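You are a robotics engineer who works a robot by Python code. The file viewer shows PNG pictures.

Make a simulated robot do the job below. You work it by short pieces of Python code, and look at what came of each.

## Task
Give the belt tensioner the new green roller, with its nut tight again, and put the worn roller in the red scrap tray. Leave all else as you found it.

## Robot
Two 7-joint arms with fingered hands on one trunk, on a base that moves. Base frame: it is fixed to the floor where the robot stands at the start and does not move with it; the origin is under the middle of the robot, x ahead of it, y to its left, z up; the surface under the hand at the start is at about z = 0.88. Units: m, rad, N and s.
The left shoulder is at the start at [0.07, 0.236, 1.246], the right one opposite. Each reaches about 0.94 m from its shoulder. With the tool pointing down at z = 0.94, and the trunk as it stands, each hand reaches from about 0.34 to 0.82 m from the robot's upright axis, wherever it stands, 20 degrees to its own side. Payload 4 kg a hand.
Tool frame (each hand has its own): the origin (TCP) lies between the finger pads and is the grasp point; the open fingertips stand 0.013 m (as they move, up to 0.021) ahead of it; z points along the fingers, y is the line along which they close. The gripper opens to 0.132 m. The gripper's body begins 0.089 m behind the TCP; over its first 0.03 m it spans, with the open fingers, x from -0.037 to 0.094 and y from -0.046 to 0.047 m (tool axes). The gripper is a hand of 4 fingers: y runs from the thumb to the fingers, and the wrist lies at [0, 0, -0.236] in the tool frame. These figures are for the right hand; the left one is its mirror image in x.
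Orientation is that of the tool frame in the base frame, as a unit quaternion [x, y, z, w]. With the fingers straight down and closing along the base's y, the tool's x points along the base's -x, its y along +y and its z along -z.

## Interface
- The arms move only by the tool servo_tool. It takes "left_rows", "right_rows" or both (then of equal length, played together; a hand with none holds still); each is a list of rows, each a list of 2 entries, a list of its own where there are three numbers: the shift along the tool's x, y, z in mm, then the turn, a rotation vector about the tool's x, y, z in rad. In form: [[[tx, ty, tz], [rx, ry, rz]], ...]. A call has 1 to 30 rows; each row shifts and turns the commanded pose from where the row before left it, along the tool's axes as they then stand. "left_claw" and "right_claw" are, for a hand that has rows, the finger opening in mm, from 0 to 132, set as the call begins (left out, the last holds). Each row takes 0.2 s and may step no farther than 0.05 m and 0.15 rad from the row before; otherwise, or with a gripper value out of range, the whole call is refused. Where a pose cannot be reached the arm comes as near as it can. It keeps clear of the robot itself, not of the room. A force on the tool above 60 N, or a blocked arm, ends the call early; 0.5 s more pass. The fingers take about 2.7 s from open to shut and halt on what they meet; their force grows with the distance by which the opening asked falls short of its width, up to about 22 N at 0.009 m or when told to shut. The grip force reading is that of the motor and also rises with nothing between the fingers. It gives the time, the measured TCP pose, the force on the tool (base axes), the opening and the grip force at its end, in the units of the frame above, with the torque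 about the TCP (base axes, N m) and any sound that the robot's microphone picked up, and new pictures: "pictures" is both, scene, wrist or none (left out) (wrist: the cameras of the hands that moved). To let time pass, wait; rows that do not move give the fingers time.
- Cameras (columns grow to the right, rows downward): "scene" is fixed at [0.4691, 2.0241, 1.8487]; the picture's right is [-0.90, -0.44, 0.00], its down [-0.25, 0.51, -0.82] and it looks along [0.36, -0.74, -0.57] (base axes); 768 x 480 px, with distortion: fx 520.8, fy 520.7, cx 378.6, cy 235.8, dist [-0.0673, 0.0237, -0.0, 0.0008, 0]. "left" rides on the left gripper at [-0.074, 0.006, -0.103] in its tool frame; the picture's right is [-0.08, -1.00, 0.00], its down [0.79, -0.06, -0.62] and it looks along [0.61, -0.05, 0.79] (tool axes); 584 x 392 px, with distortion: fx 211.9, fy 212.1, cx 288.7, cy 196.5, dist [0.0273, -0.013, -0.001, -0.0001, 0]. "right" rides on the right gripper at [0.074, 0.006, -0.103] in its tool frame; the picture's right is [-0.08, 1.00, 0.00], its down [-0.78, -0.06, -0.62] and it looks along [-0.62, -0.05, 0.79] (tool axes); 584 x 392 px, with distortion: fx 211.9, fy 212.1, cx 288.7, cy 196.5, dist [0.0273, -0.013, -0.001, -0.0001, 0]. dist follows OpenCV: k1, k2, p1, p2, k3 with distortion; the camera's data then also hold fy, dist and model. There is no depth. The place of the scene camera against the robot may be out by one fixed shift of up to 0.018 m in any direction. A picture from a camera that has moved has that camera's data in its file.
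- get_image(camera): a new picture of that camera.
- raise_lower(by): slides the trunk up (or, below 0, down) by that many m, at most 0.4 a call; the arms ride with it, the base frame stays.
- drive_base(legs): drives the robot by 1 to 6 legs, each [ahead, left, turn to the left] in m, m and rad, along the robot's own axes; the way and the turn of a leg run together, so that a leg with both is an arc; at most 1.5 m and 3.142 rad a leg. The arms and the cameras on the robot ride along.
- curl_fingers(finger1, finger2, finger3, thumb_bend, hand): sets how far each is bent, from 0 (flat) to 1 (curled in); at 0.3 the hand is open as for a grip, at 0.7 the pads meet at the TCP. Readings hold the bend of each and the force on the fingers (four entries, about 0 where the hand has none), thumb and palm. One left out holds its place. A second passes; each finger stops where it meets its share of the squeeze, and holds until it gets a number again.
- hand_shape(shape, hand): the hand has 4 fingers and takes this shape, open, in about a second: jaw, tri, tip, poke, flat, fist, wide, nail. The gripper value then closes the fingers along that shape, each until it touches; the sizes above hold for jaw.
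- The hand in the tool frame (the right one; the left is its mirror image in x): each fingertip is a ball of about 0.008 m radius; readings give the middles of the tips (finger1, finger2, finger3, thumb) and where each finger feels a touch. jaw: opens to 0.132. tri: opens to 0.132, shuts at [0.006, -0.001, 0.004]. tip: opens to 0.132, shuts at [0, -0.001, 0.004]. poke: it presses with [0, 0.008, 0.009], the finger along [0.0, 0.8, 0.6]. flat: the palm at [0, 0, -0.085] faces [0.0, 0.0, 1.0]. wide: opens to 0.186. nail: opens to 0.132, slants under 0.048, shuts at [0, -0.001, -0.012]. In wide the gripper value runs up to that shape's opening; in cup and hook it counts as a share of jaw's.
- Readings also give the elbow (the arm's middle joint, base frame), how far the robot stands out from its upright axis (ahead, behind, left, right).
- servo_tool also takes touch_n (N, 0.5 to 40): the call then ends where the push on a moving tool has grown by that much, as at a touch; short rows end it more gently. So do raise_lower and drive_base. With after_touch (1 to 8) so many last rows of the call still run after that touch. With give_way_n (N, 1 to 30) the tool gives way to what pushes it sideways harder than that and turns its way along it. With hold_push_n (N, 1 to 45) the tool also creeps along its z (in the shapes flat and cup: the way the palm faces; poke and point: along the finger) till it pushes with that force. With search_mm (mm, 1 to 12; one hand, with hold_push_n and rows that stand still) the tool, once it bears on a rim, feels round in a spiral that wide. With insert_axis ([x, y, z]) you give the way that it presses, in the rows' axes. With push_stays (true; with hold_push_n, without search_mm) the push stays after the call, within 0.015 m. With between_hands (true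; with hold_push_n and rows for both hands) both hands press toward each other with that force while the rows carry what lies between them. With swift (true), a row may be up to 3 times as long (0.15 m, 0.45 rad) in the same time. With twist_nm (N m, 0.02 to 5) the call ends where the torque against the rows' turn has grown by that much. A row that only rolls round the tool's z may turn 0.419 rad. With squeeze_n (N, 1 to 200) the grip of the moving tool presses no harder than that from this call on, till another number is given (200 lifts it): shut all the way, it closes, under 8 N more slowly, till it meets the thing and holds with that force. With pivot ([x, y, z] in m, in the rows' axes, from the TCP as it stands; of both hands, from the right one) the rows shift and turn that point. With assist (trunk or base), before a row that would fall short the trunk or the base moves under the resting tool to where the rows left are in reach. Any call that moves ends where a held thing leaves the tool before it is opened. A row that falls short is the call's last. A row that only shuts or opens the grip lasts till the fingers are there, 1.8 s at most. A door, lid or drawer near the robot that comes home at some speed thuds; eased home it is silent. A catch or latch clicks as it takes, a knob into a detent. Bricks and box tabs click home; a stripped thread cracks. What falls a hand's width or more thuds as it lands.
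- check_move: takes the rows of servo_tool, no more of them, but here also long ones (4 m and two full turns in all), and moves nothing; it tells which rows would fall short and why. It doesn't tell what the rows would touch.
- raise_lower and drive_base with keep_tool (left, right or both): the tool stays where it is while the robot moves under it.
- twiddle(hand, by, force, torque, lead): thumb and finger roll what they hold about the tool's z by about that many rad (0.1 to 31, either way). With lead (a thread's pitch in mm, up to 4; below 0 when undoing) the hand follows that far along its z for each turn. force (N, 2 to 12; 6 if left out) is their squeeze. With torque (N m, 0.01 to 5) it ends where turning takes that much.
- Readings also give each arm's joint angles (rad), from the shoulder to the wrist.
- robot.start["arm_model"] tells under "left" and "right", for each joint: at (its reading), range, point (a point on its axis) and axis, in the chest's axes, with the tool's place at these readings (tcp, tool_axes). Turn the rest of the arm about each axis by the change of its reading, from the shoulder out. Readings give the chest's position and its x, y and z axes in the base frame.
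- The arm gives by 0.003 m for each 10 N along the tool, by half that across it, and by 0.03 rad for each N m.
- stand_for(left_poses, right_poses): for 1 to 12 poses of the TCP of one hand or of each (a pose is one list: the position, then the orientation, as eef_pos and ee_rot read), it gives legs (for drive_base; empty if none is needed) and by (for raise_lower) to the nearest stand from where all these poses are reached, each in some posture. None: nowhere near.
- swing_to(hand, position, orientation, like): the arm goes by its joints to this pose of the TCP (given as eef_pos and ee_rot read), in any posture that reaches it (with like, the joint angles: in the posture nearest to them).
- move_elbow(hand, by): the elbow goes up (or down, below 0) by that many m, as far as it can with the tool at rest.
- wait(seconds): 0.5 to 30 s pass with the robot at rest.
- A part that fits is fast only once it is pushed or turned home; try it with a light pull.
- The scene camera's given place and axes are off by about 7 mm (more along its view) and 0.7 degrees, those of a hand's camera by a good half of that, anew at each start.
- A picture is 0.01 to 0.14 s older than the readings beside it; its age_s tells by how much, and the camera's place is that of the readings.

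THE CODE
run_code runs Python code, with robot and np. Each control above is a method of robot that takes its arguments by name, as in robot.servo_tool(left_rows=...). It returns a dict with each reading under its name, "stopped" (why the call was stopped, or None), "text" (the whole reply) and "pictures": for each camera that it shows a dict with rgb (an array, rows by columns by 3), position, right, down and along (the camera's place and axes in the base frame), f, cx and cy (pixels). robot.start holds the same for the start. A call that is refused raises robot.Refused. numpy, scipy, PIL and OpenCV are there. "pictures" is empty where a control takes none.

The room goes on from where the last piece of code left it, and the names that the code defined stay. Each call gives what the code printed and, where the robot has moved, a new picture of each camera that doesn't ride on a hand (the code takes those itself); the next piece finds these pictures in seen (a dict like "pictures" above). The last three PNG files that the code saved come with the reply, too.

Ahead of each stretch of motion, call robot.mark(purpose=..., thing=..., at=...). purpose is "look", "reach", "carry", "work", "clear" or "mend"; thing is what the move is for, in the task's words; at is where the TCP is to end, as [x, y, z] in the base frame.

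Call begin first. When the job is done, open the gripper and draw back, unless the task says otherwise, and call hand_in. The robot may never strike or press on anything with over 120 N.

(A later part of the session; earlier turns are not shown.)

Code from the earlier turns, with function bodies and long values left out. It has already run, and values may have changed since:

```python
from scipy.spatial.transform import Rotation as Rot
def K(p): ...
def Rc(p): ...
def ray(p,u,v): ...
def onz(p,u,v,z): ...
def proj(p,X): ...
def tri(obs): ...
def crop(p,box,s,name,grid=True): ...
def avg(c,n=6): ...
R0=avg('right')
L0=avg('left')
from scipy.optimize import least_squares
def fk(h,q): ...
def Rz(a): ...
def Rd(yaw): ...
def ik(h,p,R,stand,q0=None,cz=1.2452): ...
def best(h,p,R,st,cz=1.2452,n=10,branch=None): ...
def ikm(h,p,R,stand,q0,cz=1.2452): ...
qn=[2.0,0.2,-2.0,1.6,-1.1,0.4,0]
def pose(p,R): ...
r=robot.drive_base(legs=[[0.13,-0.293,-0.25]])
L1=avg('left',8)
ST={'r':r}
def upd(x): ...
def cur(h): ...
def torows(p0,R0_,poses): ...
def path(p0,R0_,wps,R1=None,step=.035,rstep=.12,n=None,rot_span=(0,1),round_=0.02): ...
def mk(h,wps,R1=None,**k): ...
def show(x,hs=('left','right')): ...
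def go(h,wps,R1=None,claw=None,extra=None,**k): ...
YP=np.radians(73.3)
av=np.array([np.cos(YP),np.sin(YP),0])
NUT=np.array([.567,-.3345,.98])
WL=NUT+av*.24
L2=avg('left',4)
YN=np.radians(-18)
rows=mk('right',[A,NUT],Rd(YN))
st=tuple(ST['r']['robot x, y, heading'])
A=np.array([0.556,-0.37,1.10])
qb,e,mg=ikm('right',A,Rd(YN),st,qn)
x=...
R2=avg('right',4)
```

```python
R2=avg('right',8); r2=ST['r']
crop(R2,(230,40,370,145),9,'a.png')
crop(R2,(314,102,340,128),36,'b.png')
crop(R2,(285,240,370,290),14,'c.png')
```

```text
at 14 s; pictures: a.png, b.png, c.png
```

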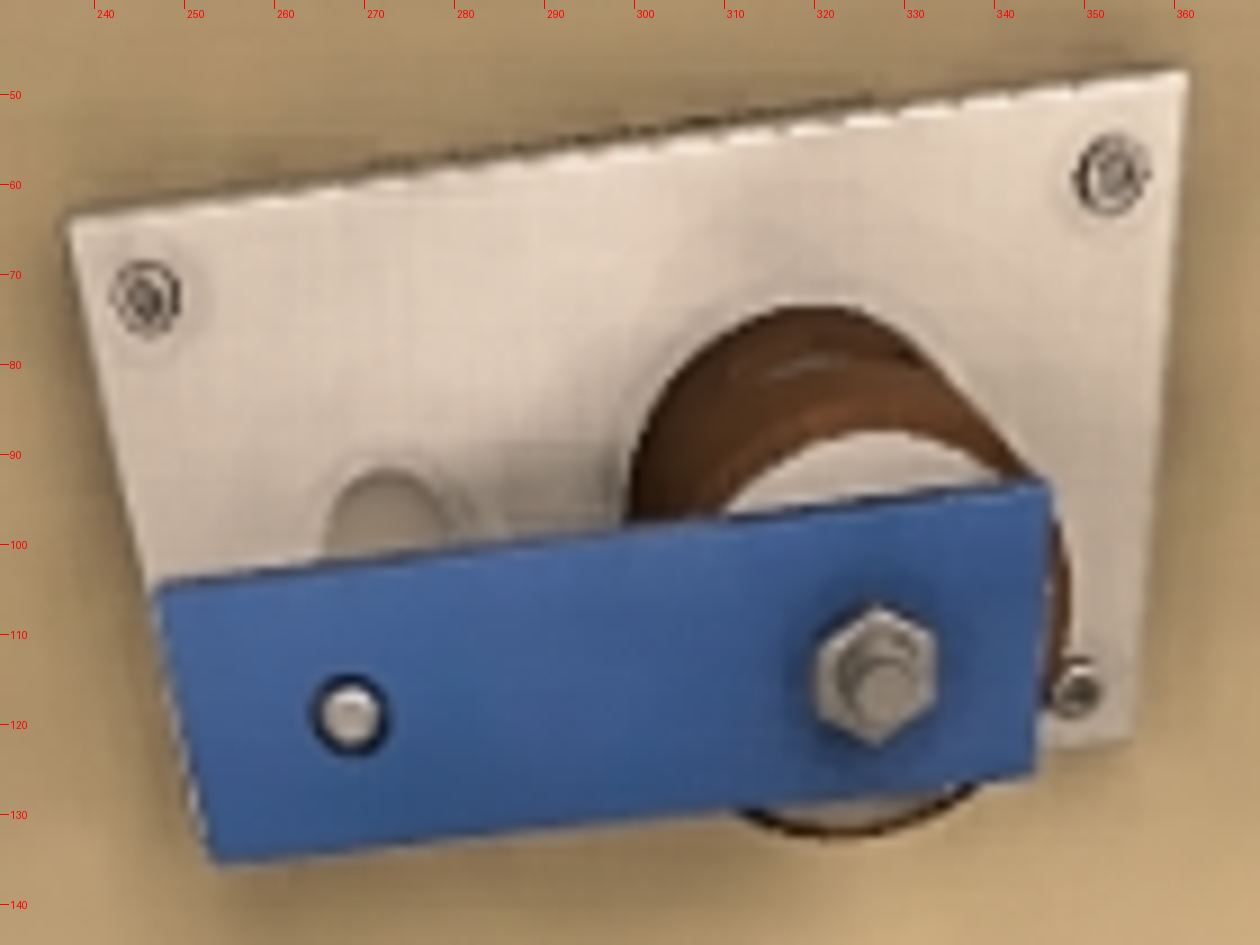

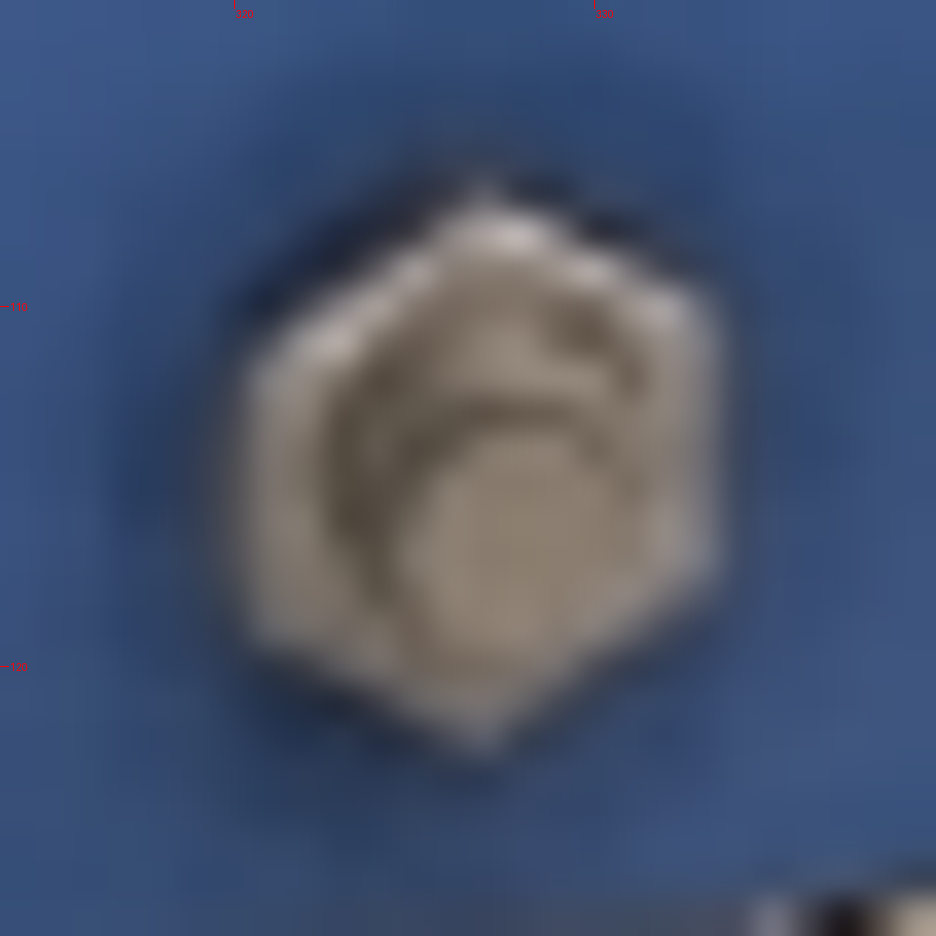

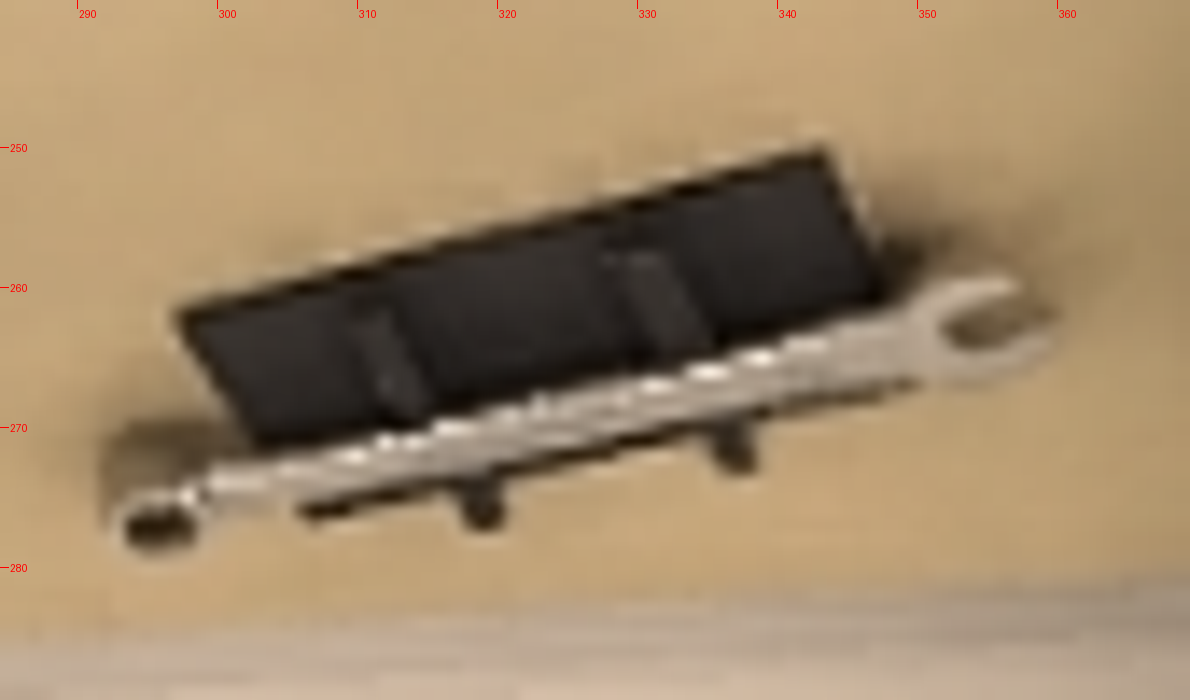

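```python
VIEWS={'L0':('left',L0),'L1':('left',L1),'L2':('left',L2),'R0':('right',R0),'R2':('right',R2)}
OBS={
'L0':{'sNR':(557,98),'sNL':(492,58.3),'pNL':(577.5,59.5),'cNL':(477,63.3),'cNR':(552,106.5)},
'L1':{'sNR':(269.5,129.5),'sFR':(272.5,82.2),'sFL':(175.5,68.8),'cFL':(165.5,58.3),'cFR':(280.6,75.2),'cNR':(275.6,136.3),'pFL':(169.7,102.2),'pFR':(258.6,113.2),'pNR':(258,139.3),'pNL':(175.3,129),'pin':(241.6,125.3),'nut':(187.9,120.3),'stud':(185.6,122.3)},
'L2':{'sNL':(262.7,210.5),'sFL':(298.7,212.4),'sNR':(262.2,254),'cNL':(257.3,204.3),'cFL':(304.6,207.2),'pNL':(268.6,255.2),'pFL':(288,256.4),'pNR':(267.3,287.7),'pFR':(284,288.3),'pin':(276,282.3),'green':(332.3,43.6)},
'R0':{'sNR':(367.5,153),'sFR':(350.5,188.3),'cNR':(363.6,145),'cFR':(343,191.5),'pFR':(376.8,214.3),'pNR':(387,196),'green':(569.5,244),'ring':(306,302),'hFR':(311.3,288.5),'hFL':(354.8,286.8)},
'R2':{'sNR':(245.8,72.6),'sNL':(352.9,58.9),'sFL':(349.2,116.2),'cNR':(237.1,63.8),'cNL':(361.5,47.3),'cFL':(355.3,122),'pNR':(247,104.3),'pNL':(346.4,92.6),'pFL':(344.8,125.4),'pFR':(253.2,135.8),'pin':(268.5,119.1),'nut':(326.9,114.7),'stud':(328,116.7),'ring':(295.8,277),'hFR':(297,262),'hFL':(343.3,250)},
}
CAL={'left':np.zeros(6),'right':np.zeros(6)}
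def adj(p,c,v=None):
    q=dict(p); R=Rc(p); pos=np.array(p['position'])+R@c[:3]; R=R@Rot.from_rotvec(c[3:]).as_matrix()
    if v is not None: pos=pos+v[:3]; R=Rot.from_rotvec(v[3:]).as_matrix()@R
    q['position']=pos;q['right'],q['down'],q['along']=R.T; return q
def BA(extra=None,verbose=True):
    global PTS,VADJ
    names=sorted({k for o in OBS.values() for k in o if sum(k in oo for oo in OBS.values())>=2})
    vs=list(OBS)
    X0=np.array([tri([(VIEWS[v][1],*OBS[v][k]) for v in vs if k in OBS[v]])[0] for k in names])
    def un(z): return {'left':z[:6],'right':z[6:12]},z[12:12+6*len(vs)].reshape(-1,6),z[12+6*len(vs):].reshape(-1,3)
    def f(z):
        C,V,X=un(z); res=[]
        for h in C: res+=list(C[h][:3]/.0025)+list(C[h][3:]/.005)
        for i,v in enumerate(vs):
            res+=list(V[i][:3]/.0007)+list(V[i][3:]/.002)
            p=adj(VIEWS[v][1],C[VIEWS[v][0]],V[i]); ks=[k for k in OBS[v] if k in names]
            res+=list(((proj(p,X[[names.index(k) for k in ks]])-np.array([OBS[v][k] for k in ks]))/.4).ravel())
        D=dict(zip(names,X))
        for g in (['sNR','sNL','sFL','sFR'],['cNR','cNL','cFL','cFR'],['pNR','pNL','pFL','pFR']):
            zz=np.array([D[k][2] for k in g]); res+=list((zz-zz.mean())/.0002)
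        res+=list((D['nut']-D['stud'])[:2]/.0002)
        if extra: res+=list(extra(C,D))
        return np.array(res)
    s=least_squares(f,np.r_[np.zeros(12+6*len(vs)),X0.ravel()],x_scale=1e-3,loss='soft_l1')
    C,V,X=un(s.x); CAL.update(C); PTS=dict(zip(names,X)); VADJ={v:adj(VIEWS[v][1],C[VIEWS[v][0]],V[i]) for i,v in enumerate(vs)}
    cov=np.linalg.inv(s.jac.T@s.jac); sd=np.sqrt(np.diag(cov))
    if verbose:
        print('cost',s.cost,len(s.fun)); print(C,sd[:12])
        for i,k in enumerate(names): print(k,PTS[k],sd[12+6*len(vs)+3*i:][:3])
        for i,v in enumerate(vs): print(v,V[i])
BA()
```

```text
cost 23.676248978729397 166
{'left': array([-0.0013,  0.0016,  0.004 ,  0.0016, -0.0017, -0.0049]), 'right': array([-0.001 ,  0.0014, -0.0001,  0.0023, -0.0033,  0.0023])} [0.0014 0.0019 0.0022 0.0032 0.0028 0.0027 0.0015 0.002  0.002  0.0039
 0.004  0.0032]
cFL [ 0.6228 -0.2933  0.892 ] [0.0012 0.0013 0.0026]
cFR [ 0.5789 -0.4412  0.892 ] [0.0013 0.0015 0.0026]
cNL [ 0.5372 -0.269   0.8919] [0.0011 0.0013 0.0026]
cNR [ 0.494  -0.4163  0.892 ] [0.0012 0.0014 0.0026]
green [ 0.6851 -0.0519  0.9485] [0.0016 0.0012 0.0034]
hFL [ 0.921  -0.3818  0.8806] [0.0052 0.0019 0.0044]
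hFR [ 0.9233 -0.5018  0.88  ] [0.0052 0.0022 0.0044]
nut [ 0.5646 -0.3333  0.9844] [0.0011 0.0012 0.0027]
pFL [ 0.5852 -0.3186  0.9771] [0.0011 0.0012 0.0025]
pFR [ 0.5574 -0.4146  0.9771] [0.0012 0.0013 0.0025]
pNL [ 0.5549 -0.3092  0.9769] [0.0011 0.0013 0.0025]
pNR [ 0.5264 -0.4056  0.977 ] [0.0011 0.0013 0.0025]
pin [ 0.5474 -0.391   0.978 ] [0.0011 0.0013 0.0026]
ring [ 0.9561 -0.5187  0.9   ] [0.0056 0.0023 0.0043]
sFL [ 0.6096 -0.3011  0.8952] [0.0012 0.0013 0.0026]
sFR [ 0.5724 -0.4289  0.8952] [0.0013 0.0014 0.0026]
sNL [ 0.5443 -0.2821  0.8952] [0.0011 0.0012 0.0026]
sNR [ 0.5065 -0.4098  0.8952] [0.0012 0.0014 0.0026]
stud [ 0.5646 -0.3333  0.9911] [0.0011 0.0012 0.0026]
L0 [-0.     -0.0002  0.0002  0.0006 -0.0004 -0.0004]
L1 [-0.0001  0.0003  0.0001  0.0009  0.0008 -0.0001]
L2 [ 0.      0.     -0.0005  0.0006 -0.0009  0.0008]
R0 [-0.0002 -0.0004 -0.     -0.0007  0.     -0.0018]
R2 [0.0003 0.0002 0.0001 0.0007 0.0001 0.0009]
at 14 s; pictures: none, as the robot has not moved
```

```python
NUT=np.array([.5646,-.3333,.981])
Hv=np.array([NUT[0],NUT[1],1.008])
robot.mark(purpose="reach",thing="nut",at=list(map(float,Hv)))
x=go('right',[[NUT[0],NUT[1],1.04],Hv],Rd(YN),claw=25,n=11); print(x['right_fingertips'])
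R3=avg('right',6); r3=ST['r']; crop(R3,(0,0,584,392),2.5,'r.png'); crop(R3,(230,100,350,220),8,'a.png')
L3=avg('left',4); crop(L3,(220,200,340,320),8,'b.png')
```

```text
t 16.9 stopped: None
right [0.5641, -0.3354, 1.0068] yaw -18.2 z [-0.002   0.0003 -1.    ] F [-0.4, 0.3, 0.9] T [0.02, -0.02, 0.0] w 0.0257 gf 0.1 ff [0.0, 0.1, 0.0, 0.0, 0.0, 0.0] q [2.176, -0.115, -2.047, 1.641, -0.976, 0.562, 1.85]
  > right joints allow a turn about the tool's z of: [1.222, -2.094]
[[0.024, 0.1003, -0.0106], [0.0002, 0.0186, -0.0121], [-0.0233, 0.1002, -0.0112], [0.0001, -0.0229, -0.0125]]
at 17 s; pictures: scene, r.png, a.png, b.png
```

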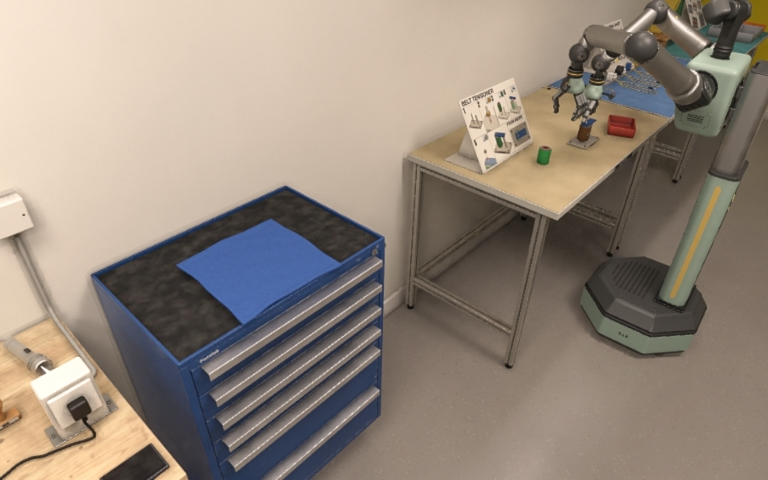

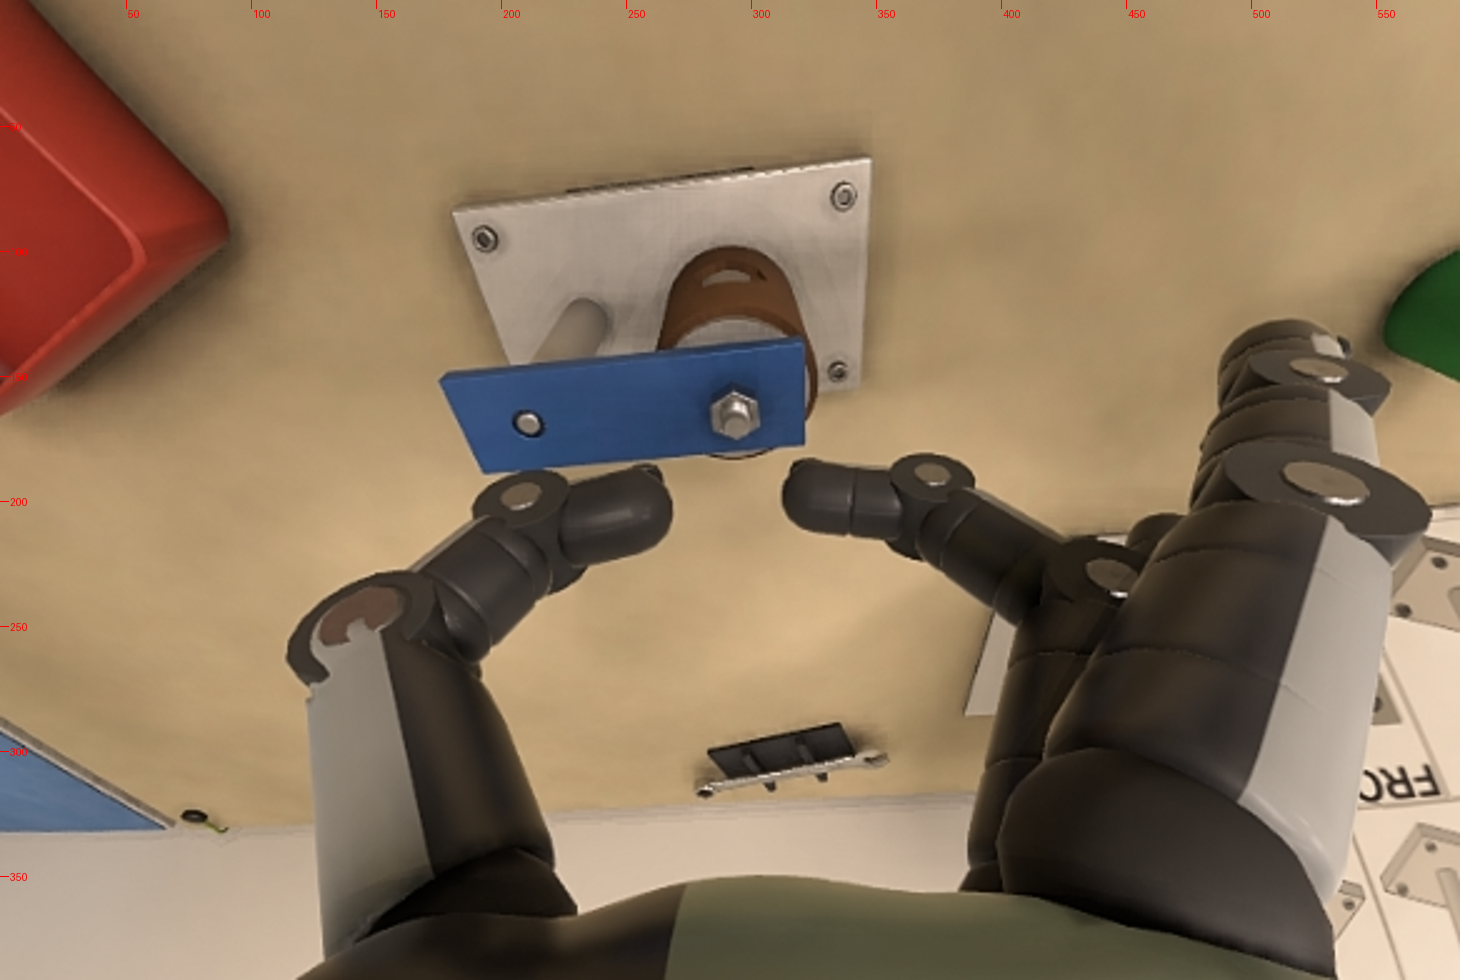

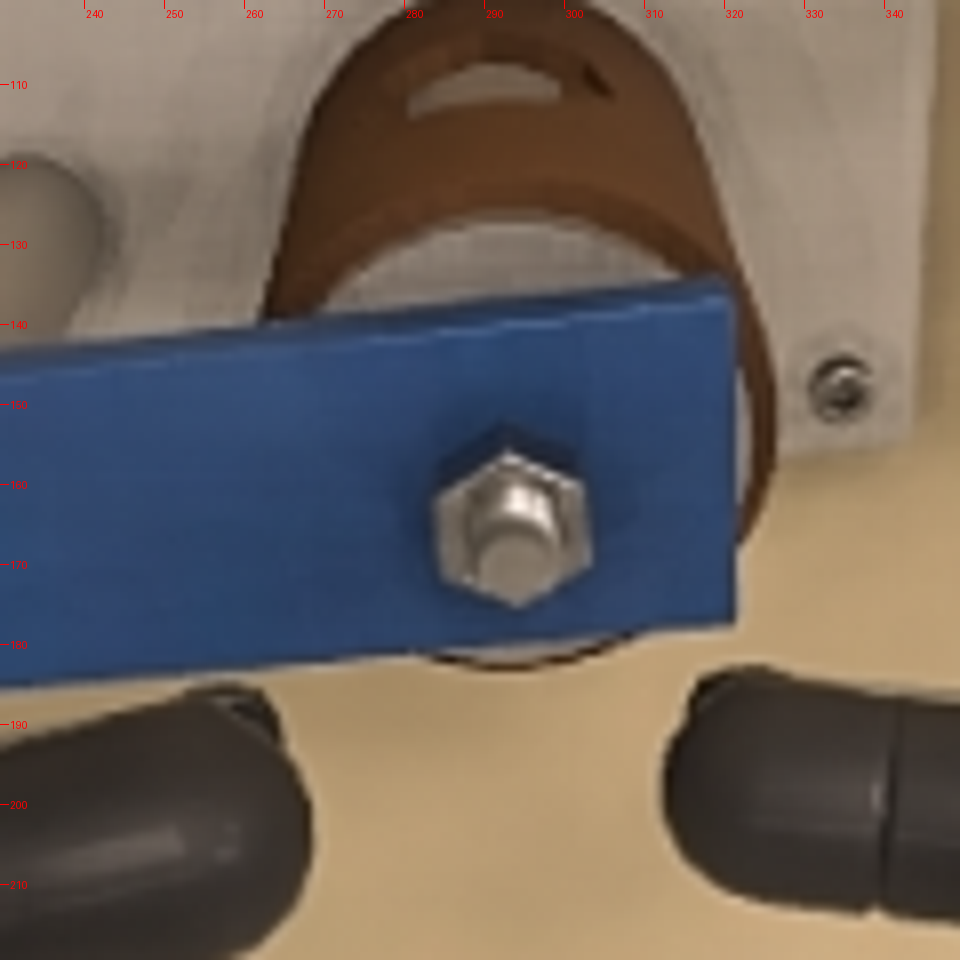

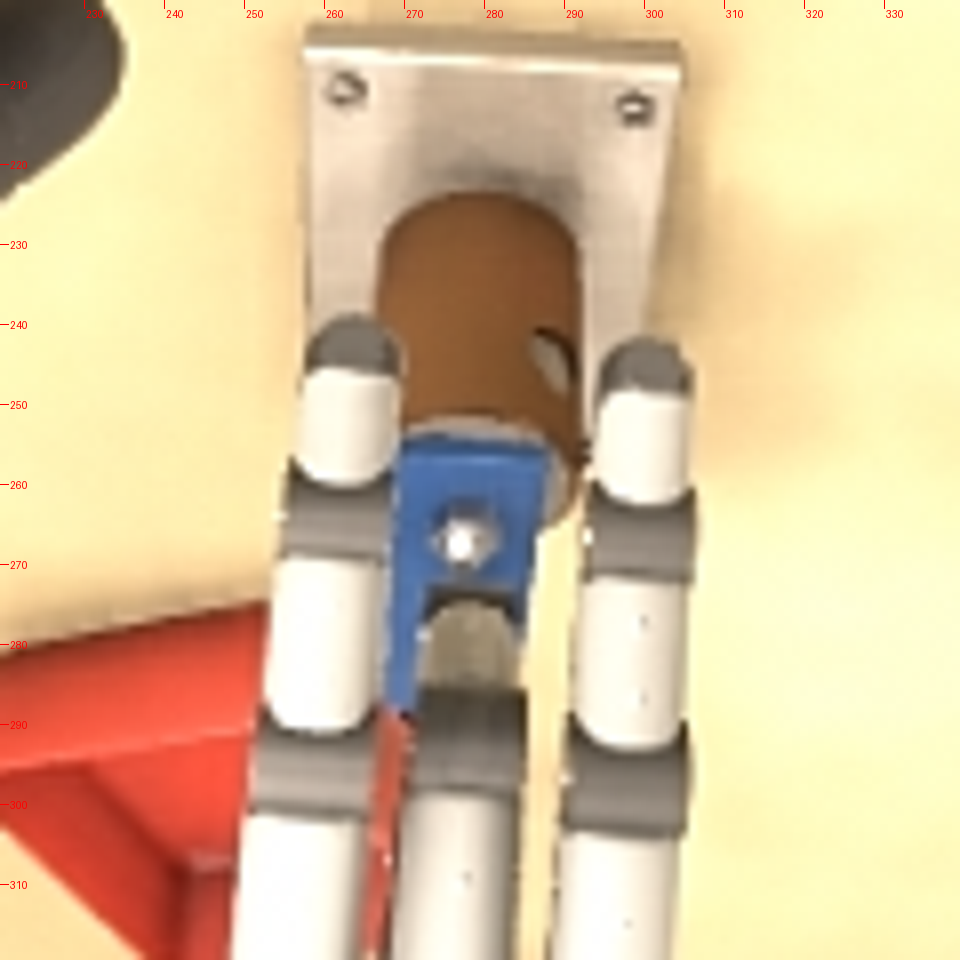

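```python
crop(R3,(165,55,355,195),7,'a.png')
Rt=Rot.from_quat(r3['right_ee_rot']).as_matrix(); pt=np.array(r3['right_eef_pos'])
tips=[pt+Rt@np.array(t) for t in r3['right_fingertips']]
print(proj(R3,tips),proj(adj(R3,CAL['right']),tips), Rt.T@(R3['position']-pt))
print({k:proj(adj(R3,CAL['right']),PTS[k])[0] for k in PTS})
print(proj(adj(L3,CAL['left']),tips),proj(adj(L3,CAL['left']),PTS['stud']))
```

```text
[[498.3732 142.6114]
 [320.5787 195.4274]
 [456.7878 217.3847]
 [246.2485 200.2931]] [[501.4021 139.4429]
 [323.0173 193.2634]
 [459.5468 215.1495]
 [248.7464 198.3368]] [ 0.0732  0.0065 -0.1046]
{'cFL': array([343.5639, 153.7624]), 'cFR': array([211.7086, 166.277 ]), 'cNL': array([347.8786,  60.9476]), 'cNR': array([179.3256,  82.3543]), 'green': array([646.9044, 147.7834]), 'hFL': array([334.8978, 287.7055]), 'hFR': array([282.2501, 298.8114]), 'nut': array([292.5975, 164.3572]), 'pFL': array([320.9154, 175.2743]), 'pFR': array([192.4715, 187.3431]), 'pNL': array([320.9151, 134.1236]), 'pNR': array([174.0124, 149.0504]), 'pin': array([209.7904, 167.4523]), 'ring': array([280.9945, 315.9397]), 'sFL': array([334.2357, 147.4629]), 'sFR': array([216.6109, 159.4189]), 'sNL': array([335.8886,  76.8873]), 'sNR': array([192.7053,  94.0299]), 'stud': array([292.746 , 169.3566])}
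[[263.1251 242.6521]
 [277.2423 279.9821]
 [300.1672 245.8036]
 [275.467  294.17  ]] [[277.4301 269.6939]]
at 17 s; pictures: a.png
```

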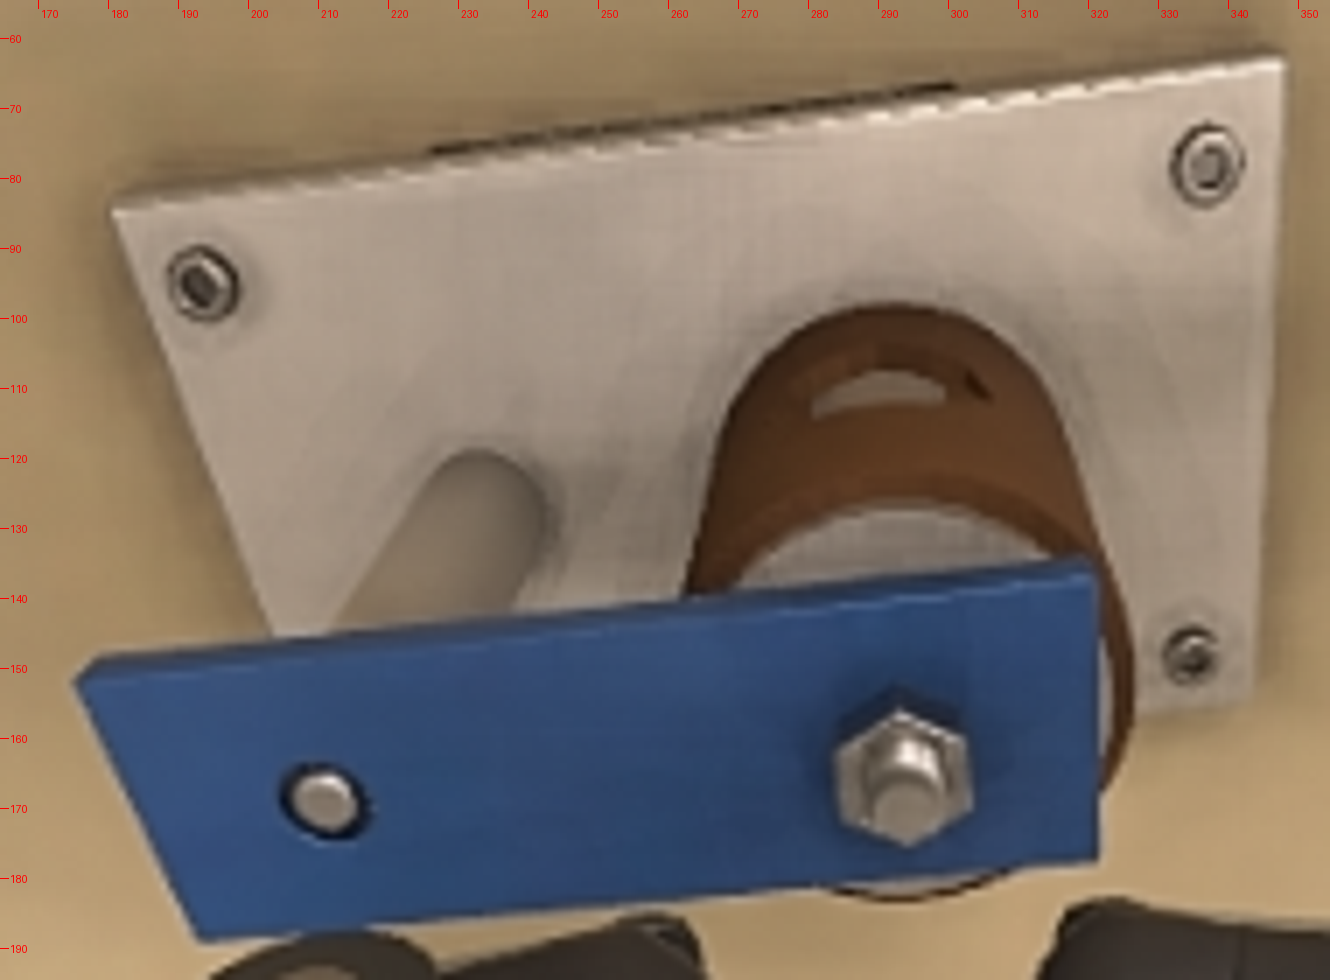

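```python
g=robot.get_image(camera='right'); print(g.keys()); print(g['text'])
for p,x_,h in [(R0,robot.start,'right'),(R2,r2,'right'),(R3,r3,'right'),(L0,robot.start,'left'),(L3,r3,'left')]:
    Rt=Rot.from_quat(x_[h+'_ee_rot']).as_matrix(); pt=np.array(x_[h+'_eef_pos'])
    print(h,Rt.T@(p['position']-pt),(Rt.T@Rc(p)).T.ravel())
crop(R3,(230,175,350,230),11,'a.png')
crop(R2,(140,165,200,215),14,'b.png')
crop(R2,(395,150,450,200),14,'c.png')
```

```text
dict_keys(['stopped', 'text', 'taken', 'pictures'])
taken
right [ 0.0735  0.0068 -0.1055] [-0.0771  0.997   0.001  -0.7848 -0.06   -0.6169 -0.615  -0.0484  0.7871]
right [ 0.0737  0.0044 -0.1038] [-0.0766  0.9971  0.0026 -0.7844 -0.0587 -0.6175 -0.6155 -0.0494  0.7866]
right [ 0.0732  0.0065 -0.1046] [-0.0743  0.9972  0.0013 -0.7841 -0.0576 -0.6179 -0.6161 -0.047   0.7862]
left [-0.0734  0.006  -0.1046] [-0.0773 -0.997  -0.0007  0.787  -0.0606 -0.6142  0.6122 -0.048   0.7893]
left [-0.073   0.0042 -0.1044] [-0.0773 -0.997   0.0014  0.7839 -0.0617 -0.6179  0.616  -0.0468  0.7864]
at 17 s; pictures: a.png, b.png, c.png
```

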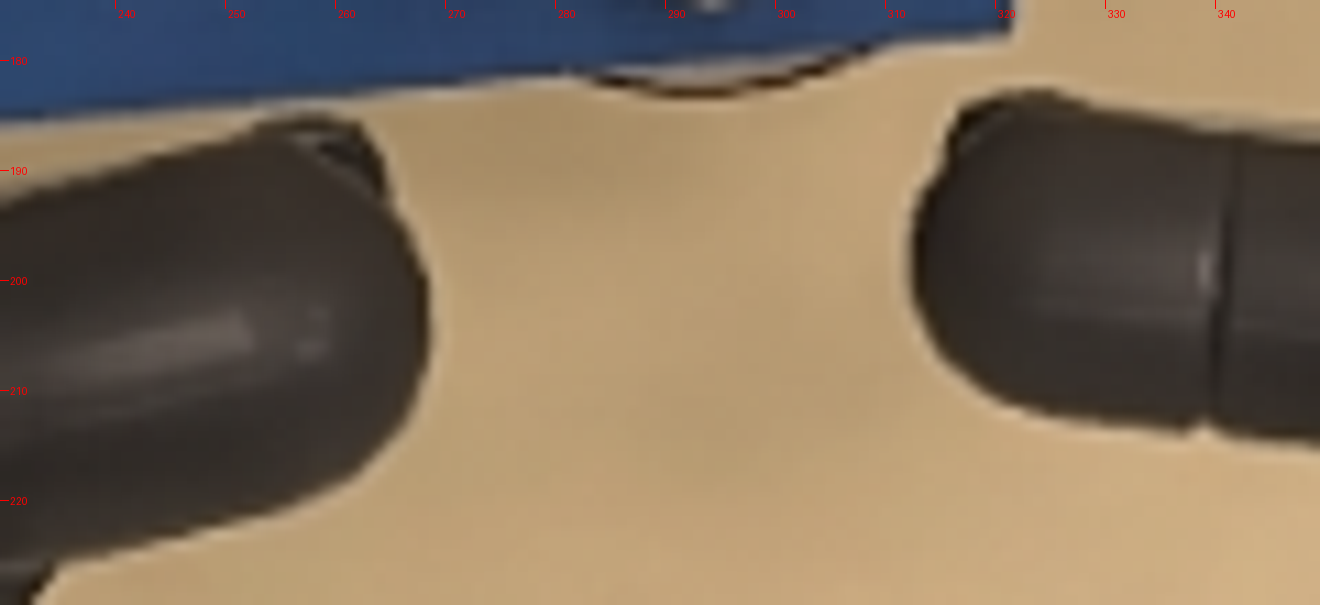

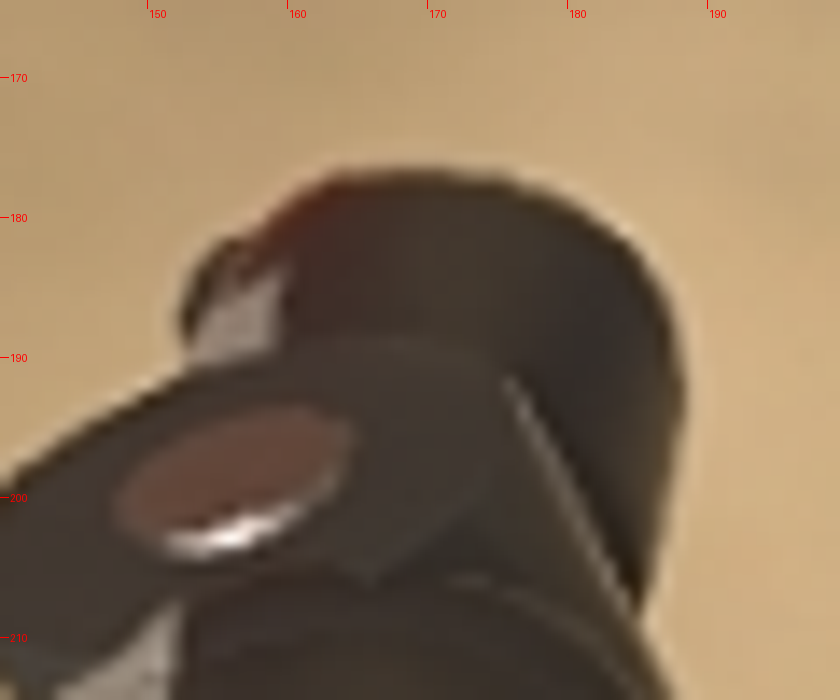

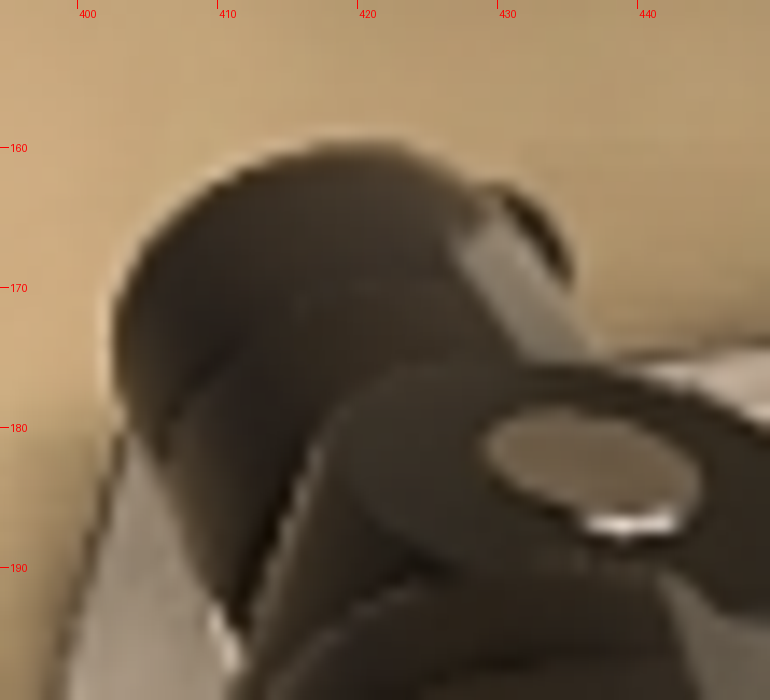

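```python
crop(L2,(190,110,250,230),8,'a.png')
crop(L2,(340,160,400,220),14,'b.png')
crop(L1,(390,165,450,215),14,'c.png')
print(ST['r']['left_fingertips'])
def nomcam(h):
    s=1 if h=='right' else -1
    p=dict(R0 if h=='right' else L0)
    rt=np.array([-0.0769,s*0.997,0.0]); al=np.array([-s*.615,-.048,.787]); al/=np.linalg.norm(al); rt-=al*(rt@al); rt/=np.linalg.norm(rt)
    p['position']=np.array([s*.0737,.0057,-.1040]); p['right']=rt; p['along']=al; p['down']=np.cross(al,rt); return p
NC={h:nomcam(h) for h in ('left','right')}
print(NC['right']['down'],NC['left']['down'],NC['left']['right'])
print(proj(NC['right'],[(0,.074,.005),(0,-.076,.004),(0,.0186,-.0121),(0,-.0229,-.0125)]))
```

```text
[[-0.0226, 0.0428, 0.0058], [-0.0004, 0.0427, 0.0061], [0.0234, 0.0434, 0.0061], [0.0001, -0.0443, 0.0044]]
[-0.7847 -0.0605 -0.6169] [ 0.7847 -0.0605 -0.6169] [-0.0772 -0.997  -0.0004]
[[412.0592 173.7779]
 [168.2823 190.3081]
 [322.3886 197.1457]
 [247.9964 202.0676]]
at 17 s; pictures: a.png, b.png, c.png
```

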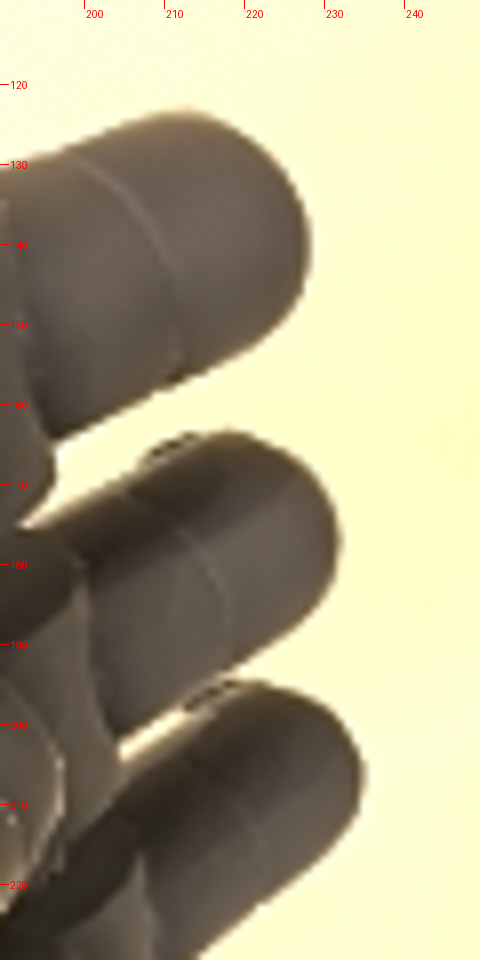

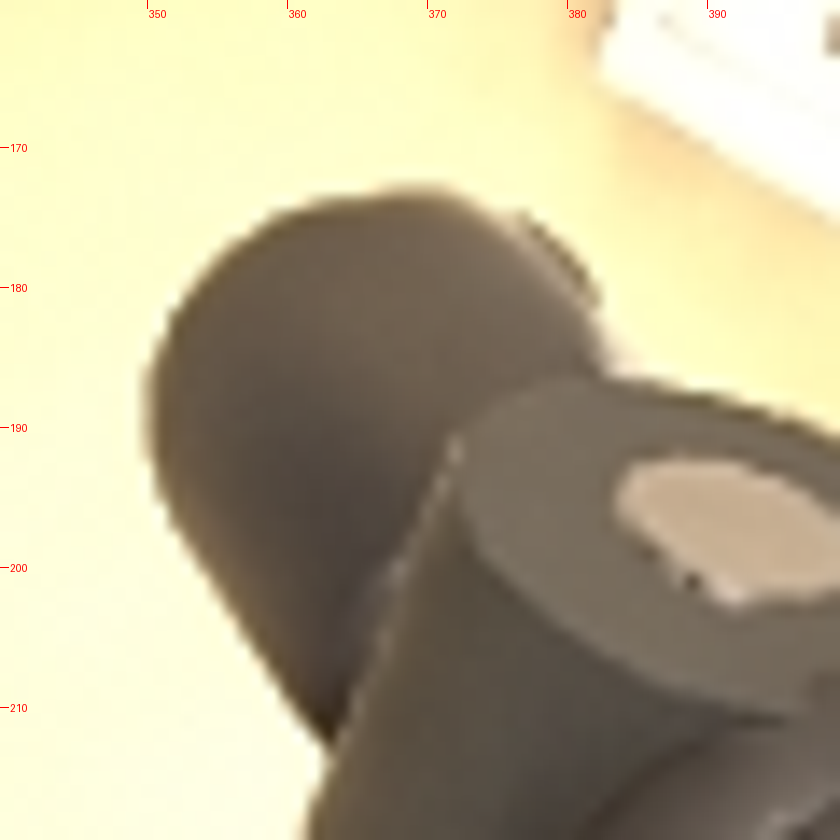

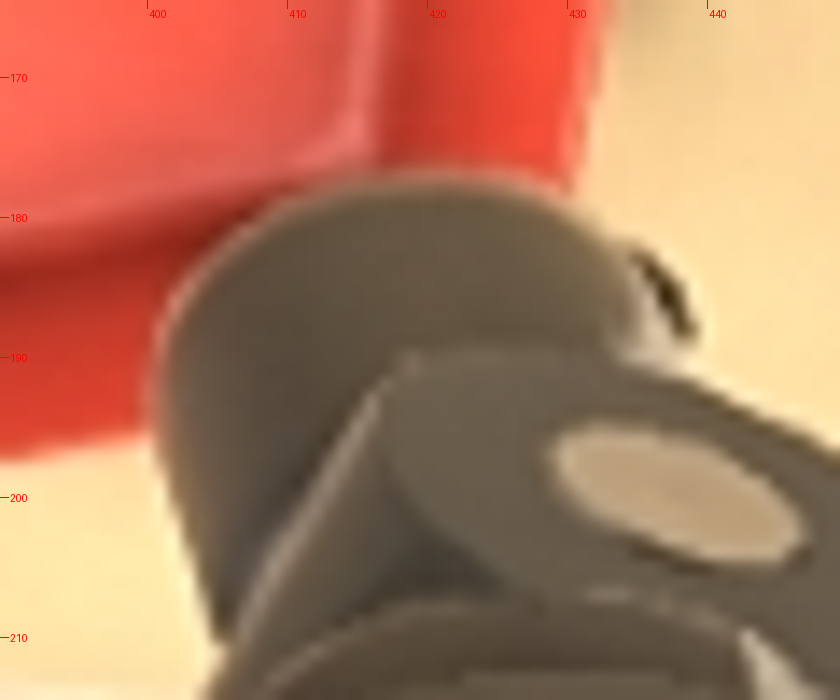

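```python
TIPS={'right':[((0,.074,.005),(417,174.3)),((0,-.076,.004),(170.5,193)),((0,.0186,-.0121),(326.4,198.2)),((0,-.0229,-.0125),(251.8,204.2))],
'left':[((0,-.076,.004),(418.3,192.8)),((0,-.0445,.0046),(365.5,188.7)),((-.023,.043,.006),(212.5,139.5)),((0,.043,.006),(218.8,176.7)),((.023,.043,.006),(223.2,206.5))]}
for h in TIPS: print(h,np.array([b for a,b in TIPS[h]])-proj(NC[h],[a for a,b in TIPS[h]]))
def extra(C,D):
    out=[]
    for h in TIPS: out+=list(((proj(adj(NC[h],C[h]),[a for a,b in TIPS[h]])-np.array([b for a,b in TIPS[h]]))/1.0).ravel())
    return out
VIEWS['R3']=('right',R3)
OBS['R3']={'sNR':(193.7,95.2),'sNL':(336.9,78.3),'sFL':(334.9,148.3),'cNR':(180.3,84.3),'cNL':(348.2,62.8),'cFL':(343.6,154.5),'pNR':(174.9,152),'pNL':(321.3,136),'pFL':(321.4,177.2),'pFR':(193,189.2),'pin':(210.9,169.1),'nut':(293.7,165.4),'stud':(293.9,170.3)}
BA(extra)
for h in TIPS: print(h,np.array([b for a,b in TIPS[h]])-proj(adj(NC[h],CAL[h]),[a for a,b in TIPS[h]]))
def toolpose(p,h):
    # tool pose implied by a (corrected) camera pose
    c=adj(NC[h],CAL[h]); R=Rc(p)@Rc(c).T; return p['position']-R@c['position'],R
p_,R_=toolpose(VADJ['R3'],'right'); print(p_,R_[:,2],'nut in tool',R_.T@(PTS['nut']-p_),R_.T@(PTS['stud']-p_))
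```

```text
right [[4.9408 0.5221]
 [2.2177 2.6919]
 [4.0114 1.0543]
 [3.8036 2.1324]]
left [[ 9.2228  2.4905]
 [ 6.1126  2.0034]
 [-0.5905 -1.1819]
 [ 0.2491  0.315 ]
 [ 0.3383  1.5237]]
cost 30.93898787203604 216
{'left': array([-0.0015, -0.0009,  0.0059,  0.0008, -0.0022, -0.0047]), 'right': array([-0.0018, -0.0007,  0.0014,  0.002 , -0.0022,  0.0046])} [0.0005 0.0005 0.0006 0.0027 0.0025 0.0023 0.0005 0.0005 0.0006 0.0034
 0.0031 0.0026]
cFL [ 0.6229 -0.2933  0.8891] [0.0008 0.0008 0.001 ]
cFR [ 0.579  -0.4412  0.8891] [0.001  0.0009 0.001 ]
cNL [ 0.5375 -0.2687  0.889 ] [0.0007 0.0007 0.001 ]
cNR [ 0.4941 -0.4162  0.8891] [0.0008 0.0008 0.001 ]
green [ 0.6852 -0.0514  0.947 ] [0.001  0.0008 0.002 ]
hFL [ 0.9217 -0.3818  0.8783] [0.0049 0.0014 0.0035]
hFR [ 0.9242 -0.5021  0.8774] [0.005  0.0016 0.0036]
nut [ 0.5647 -0.3331  0.981 ] [0.0006 0.0005 0.0009]
pFL [ 0.5854 -0.3187  0.9745] [0.0007 0.0006 0.0008]
pFR [ 0.5574 -0.4148  0.9746] [0.0007 0.0007 0.0008]
pNL [ 0.5549 -0.3093  0.9743] [0.0006 0.0006 0.0008]
pNR [ 0.5267 -0.4058  0.9745] [0.0007 0.0006 0.0008]
pin [ 0.5475 -0.391   0.9751] [0.0007 0.0006 0.0009]
ring [ 0.9571 -0.5191  0.8974] [0.0054 0.0017 0.0034]
sFL [ 0.6098 -0.3007  0.8923] [0.0008 0.0007 0.001 ]
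sFR [ 0.5725 -0.4289  0.8923] [0.001  0.0008 0.001 ]
sNL [ 0.5445 -0.2816  0.8924] [0.0007 0.0007 0.001 ]
sNR [ 0.5065 -0.4095  0.8923] [0.0008 0.0008 0.001 ]
stud [ 0.5647 -0.3331  0.9876] [0.0006 0.0005 0.0009]
L0 [-0.0001 -0.0002  0.0003  0.0003 -0.0003 -0.0006]
L1 [-0.0005  0.0001  0.0002  0.0009  0.0013  0.    ]
L2 [ 0.0003 -0.0001 -0.0003  0.0002 -0.0014  0.0011]
R0 [-0.     -0.0004  0.0001 -0.0006 -0.0002 -0.0011]
R2 [ 0.0009  0.0003  0.0001  0.0007 -0.0004  0.0015]
R3 [-0.0003  0.0003 -0.0004  0.0001  0.0006 -0.0003]
right [[ 0.0179 -0.2235]
 [-0.0057  0.6366]
 [-0.1446 -0.5019]
 [ 0.5583  0.1917]]
left [[ 0.4342  0.4814]
 [-0.2639  0.4026]
 [-0.2474  0.1674]
 [ 0.3963 -0.1556]
 [ 0.3805 -0.0981]]
[ 0.5646 -0.3345  1.007 ] [-0.0018 -0.0009 -1.    ] nut in tool [0.0003 0.0014 0.026 ] [0.0003 0.0014 0.0194]
at 17 s; pictures: none, as the robot has not moved
```

```python
robot.mark(purpose="reach",thing="nut",at=[.5651,-.332,.972])
Z=[0,0,0]
rows=[[[.1,.9,4],Z],[[.1,.9,5],Z],[[.1,.8,5],Z],[[0,0,5],Z],[[0,0,5],Z],[[0,0,4],Z],[[0,0,2.5],Z]]+[[[0,0,.8],Z]]*10
x=upd(robot.servo_tool(right_rows=rows,right_claw=24,touch_n=2.0)); show(x,('right',)); print(x['right_fingertips'])
R4=avg('right',6); r4=ST['r']; crop(R4,(230,150,350,240),10,'a.png')
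L4=avg('left',4); crop(L4,(240,225,320,305),12,'b.png')
```

```text
t 20.3 stopped: stopped in row 15 (right hand): the force on the tool changed by as much as was asked; the commanded pose now lies on the row's line, as far along as the tool got
right [0.5652, -0.3317, 0.9733] yaw -18.2 z [-0.002   0.0003 -1.    ] F [0.1, 0.6, 0.7] T [0.04, 0.01, 0.0] w 0.0243 gf 0.1 ff [0.0, 0.5, 0.1, 0.0, 0.0, 0.0] q [2.11, -0.136, -2.072, 1.63, -0.96, 0.497, 1.855]
  > right_touch: [-, [-0.001, 0.0152, -0.003], -, -]
  > right joints allow a turn about the tool's z of: [1.222, -1.92]
  > stopped in row 15 (right hand): the force on the tool changed by as much as was asked; the commanded pose now lies on the row's line, as far along as the tool got
[[0.023, 0.0982, -0.0075], [0.0003, 0.0196, -0.0116], [-0.0229, 0.0979, -0.0088], [-0.0002, -0.021, -0.0127]]
at 20 s; pictures: scene, a.png, b.png
```

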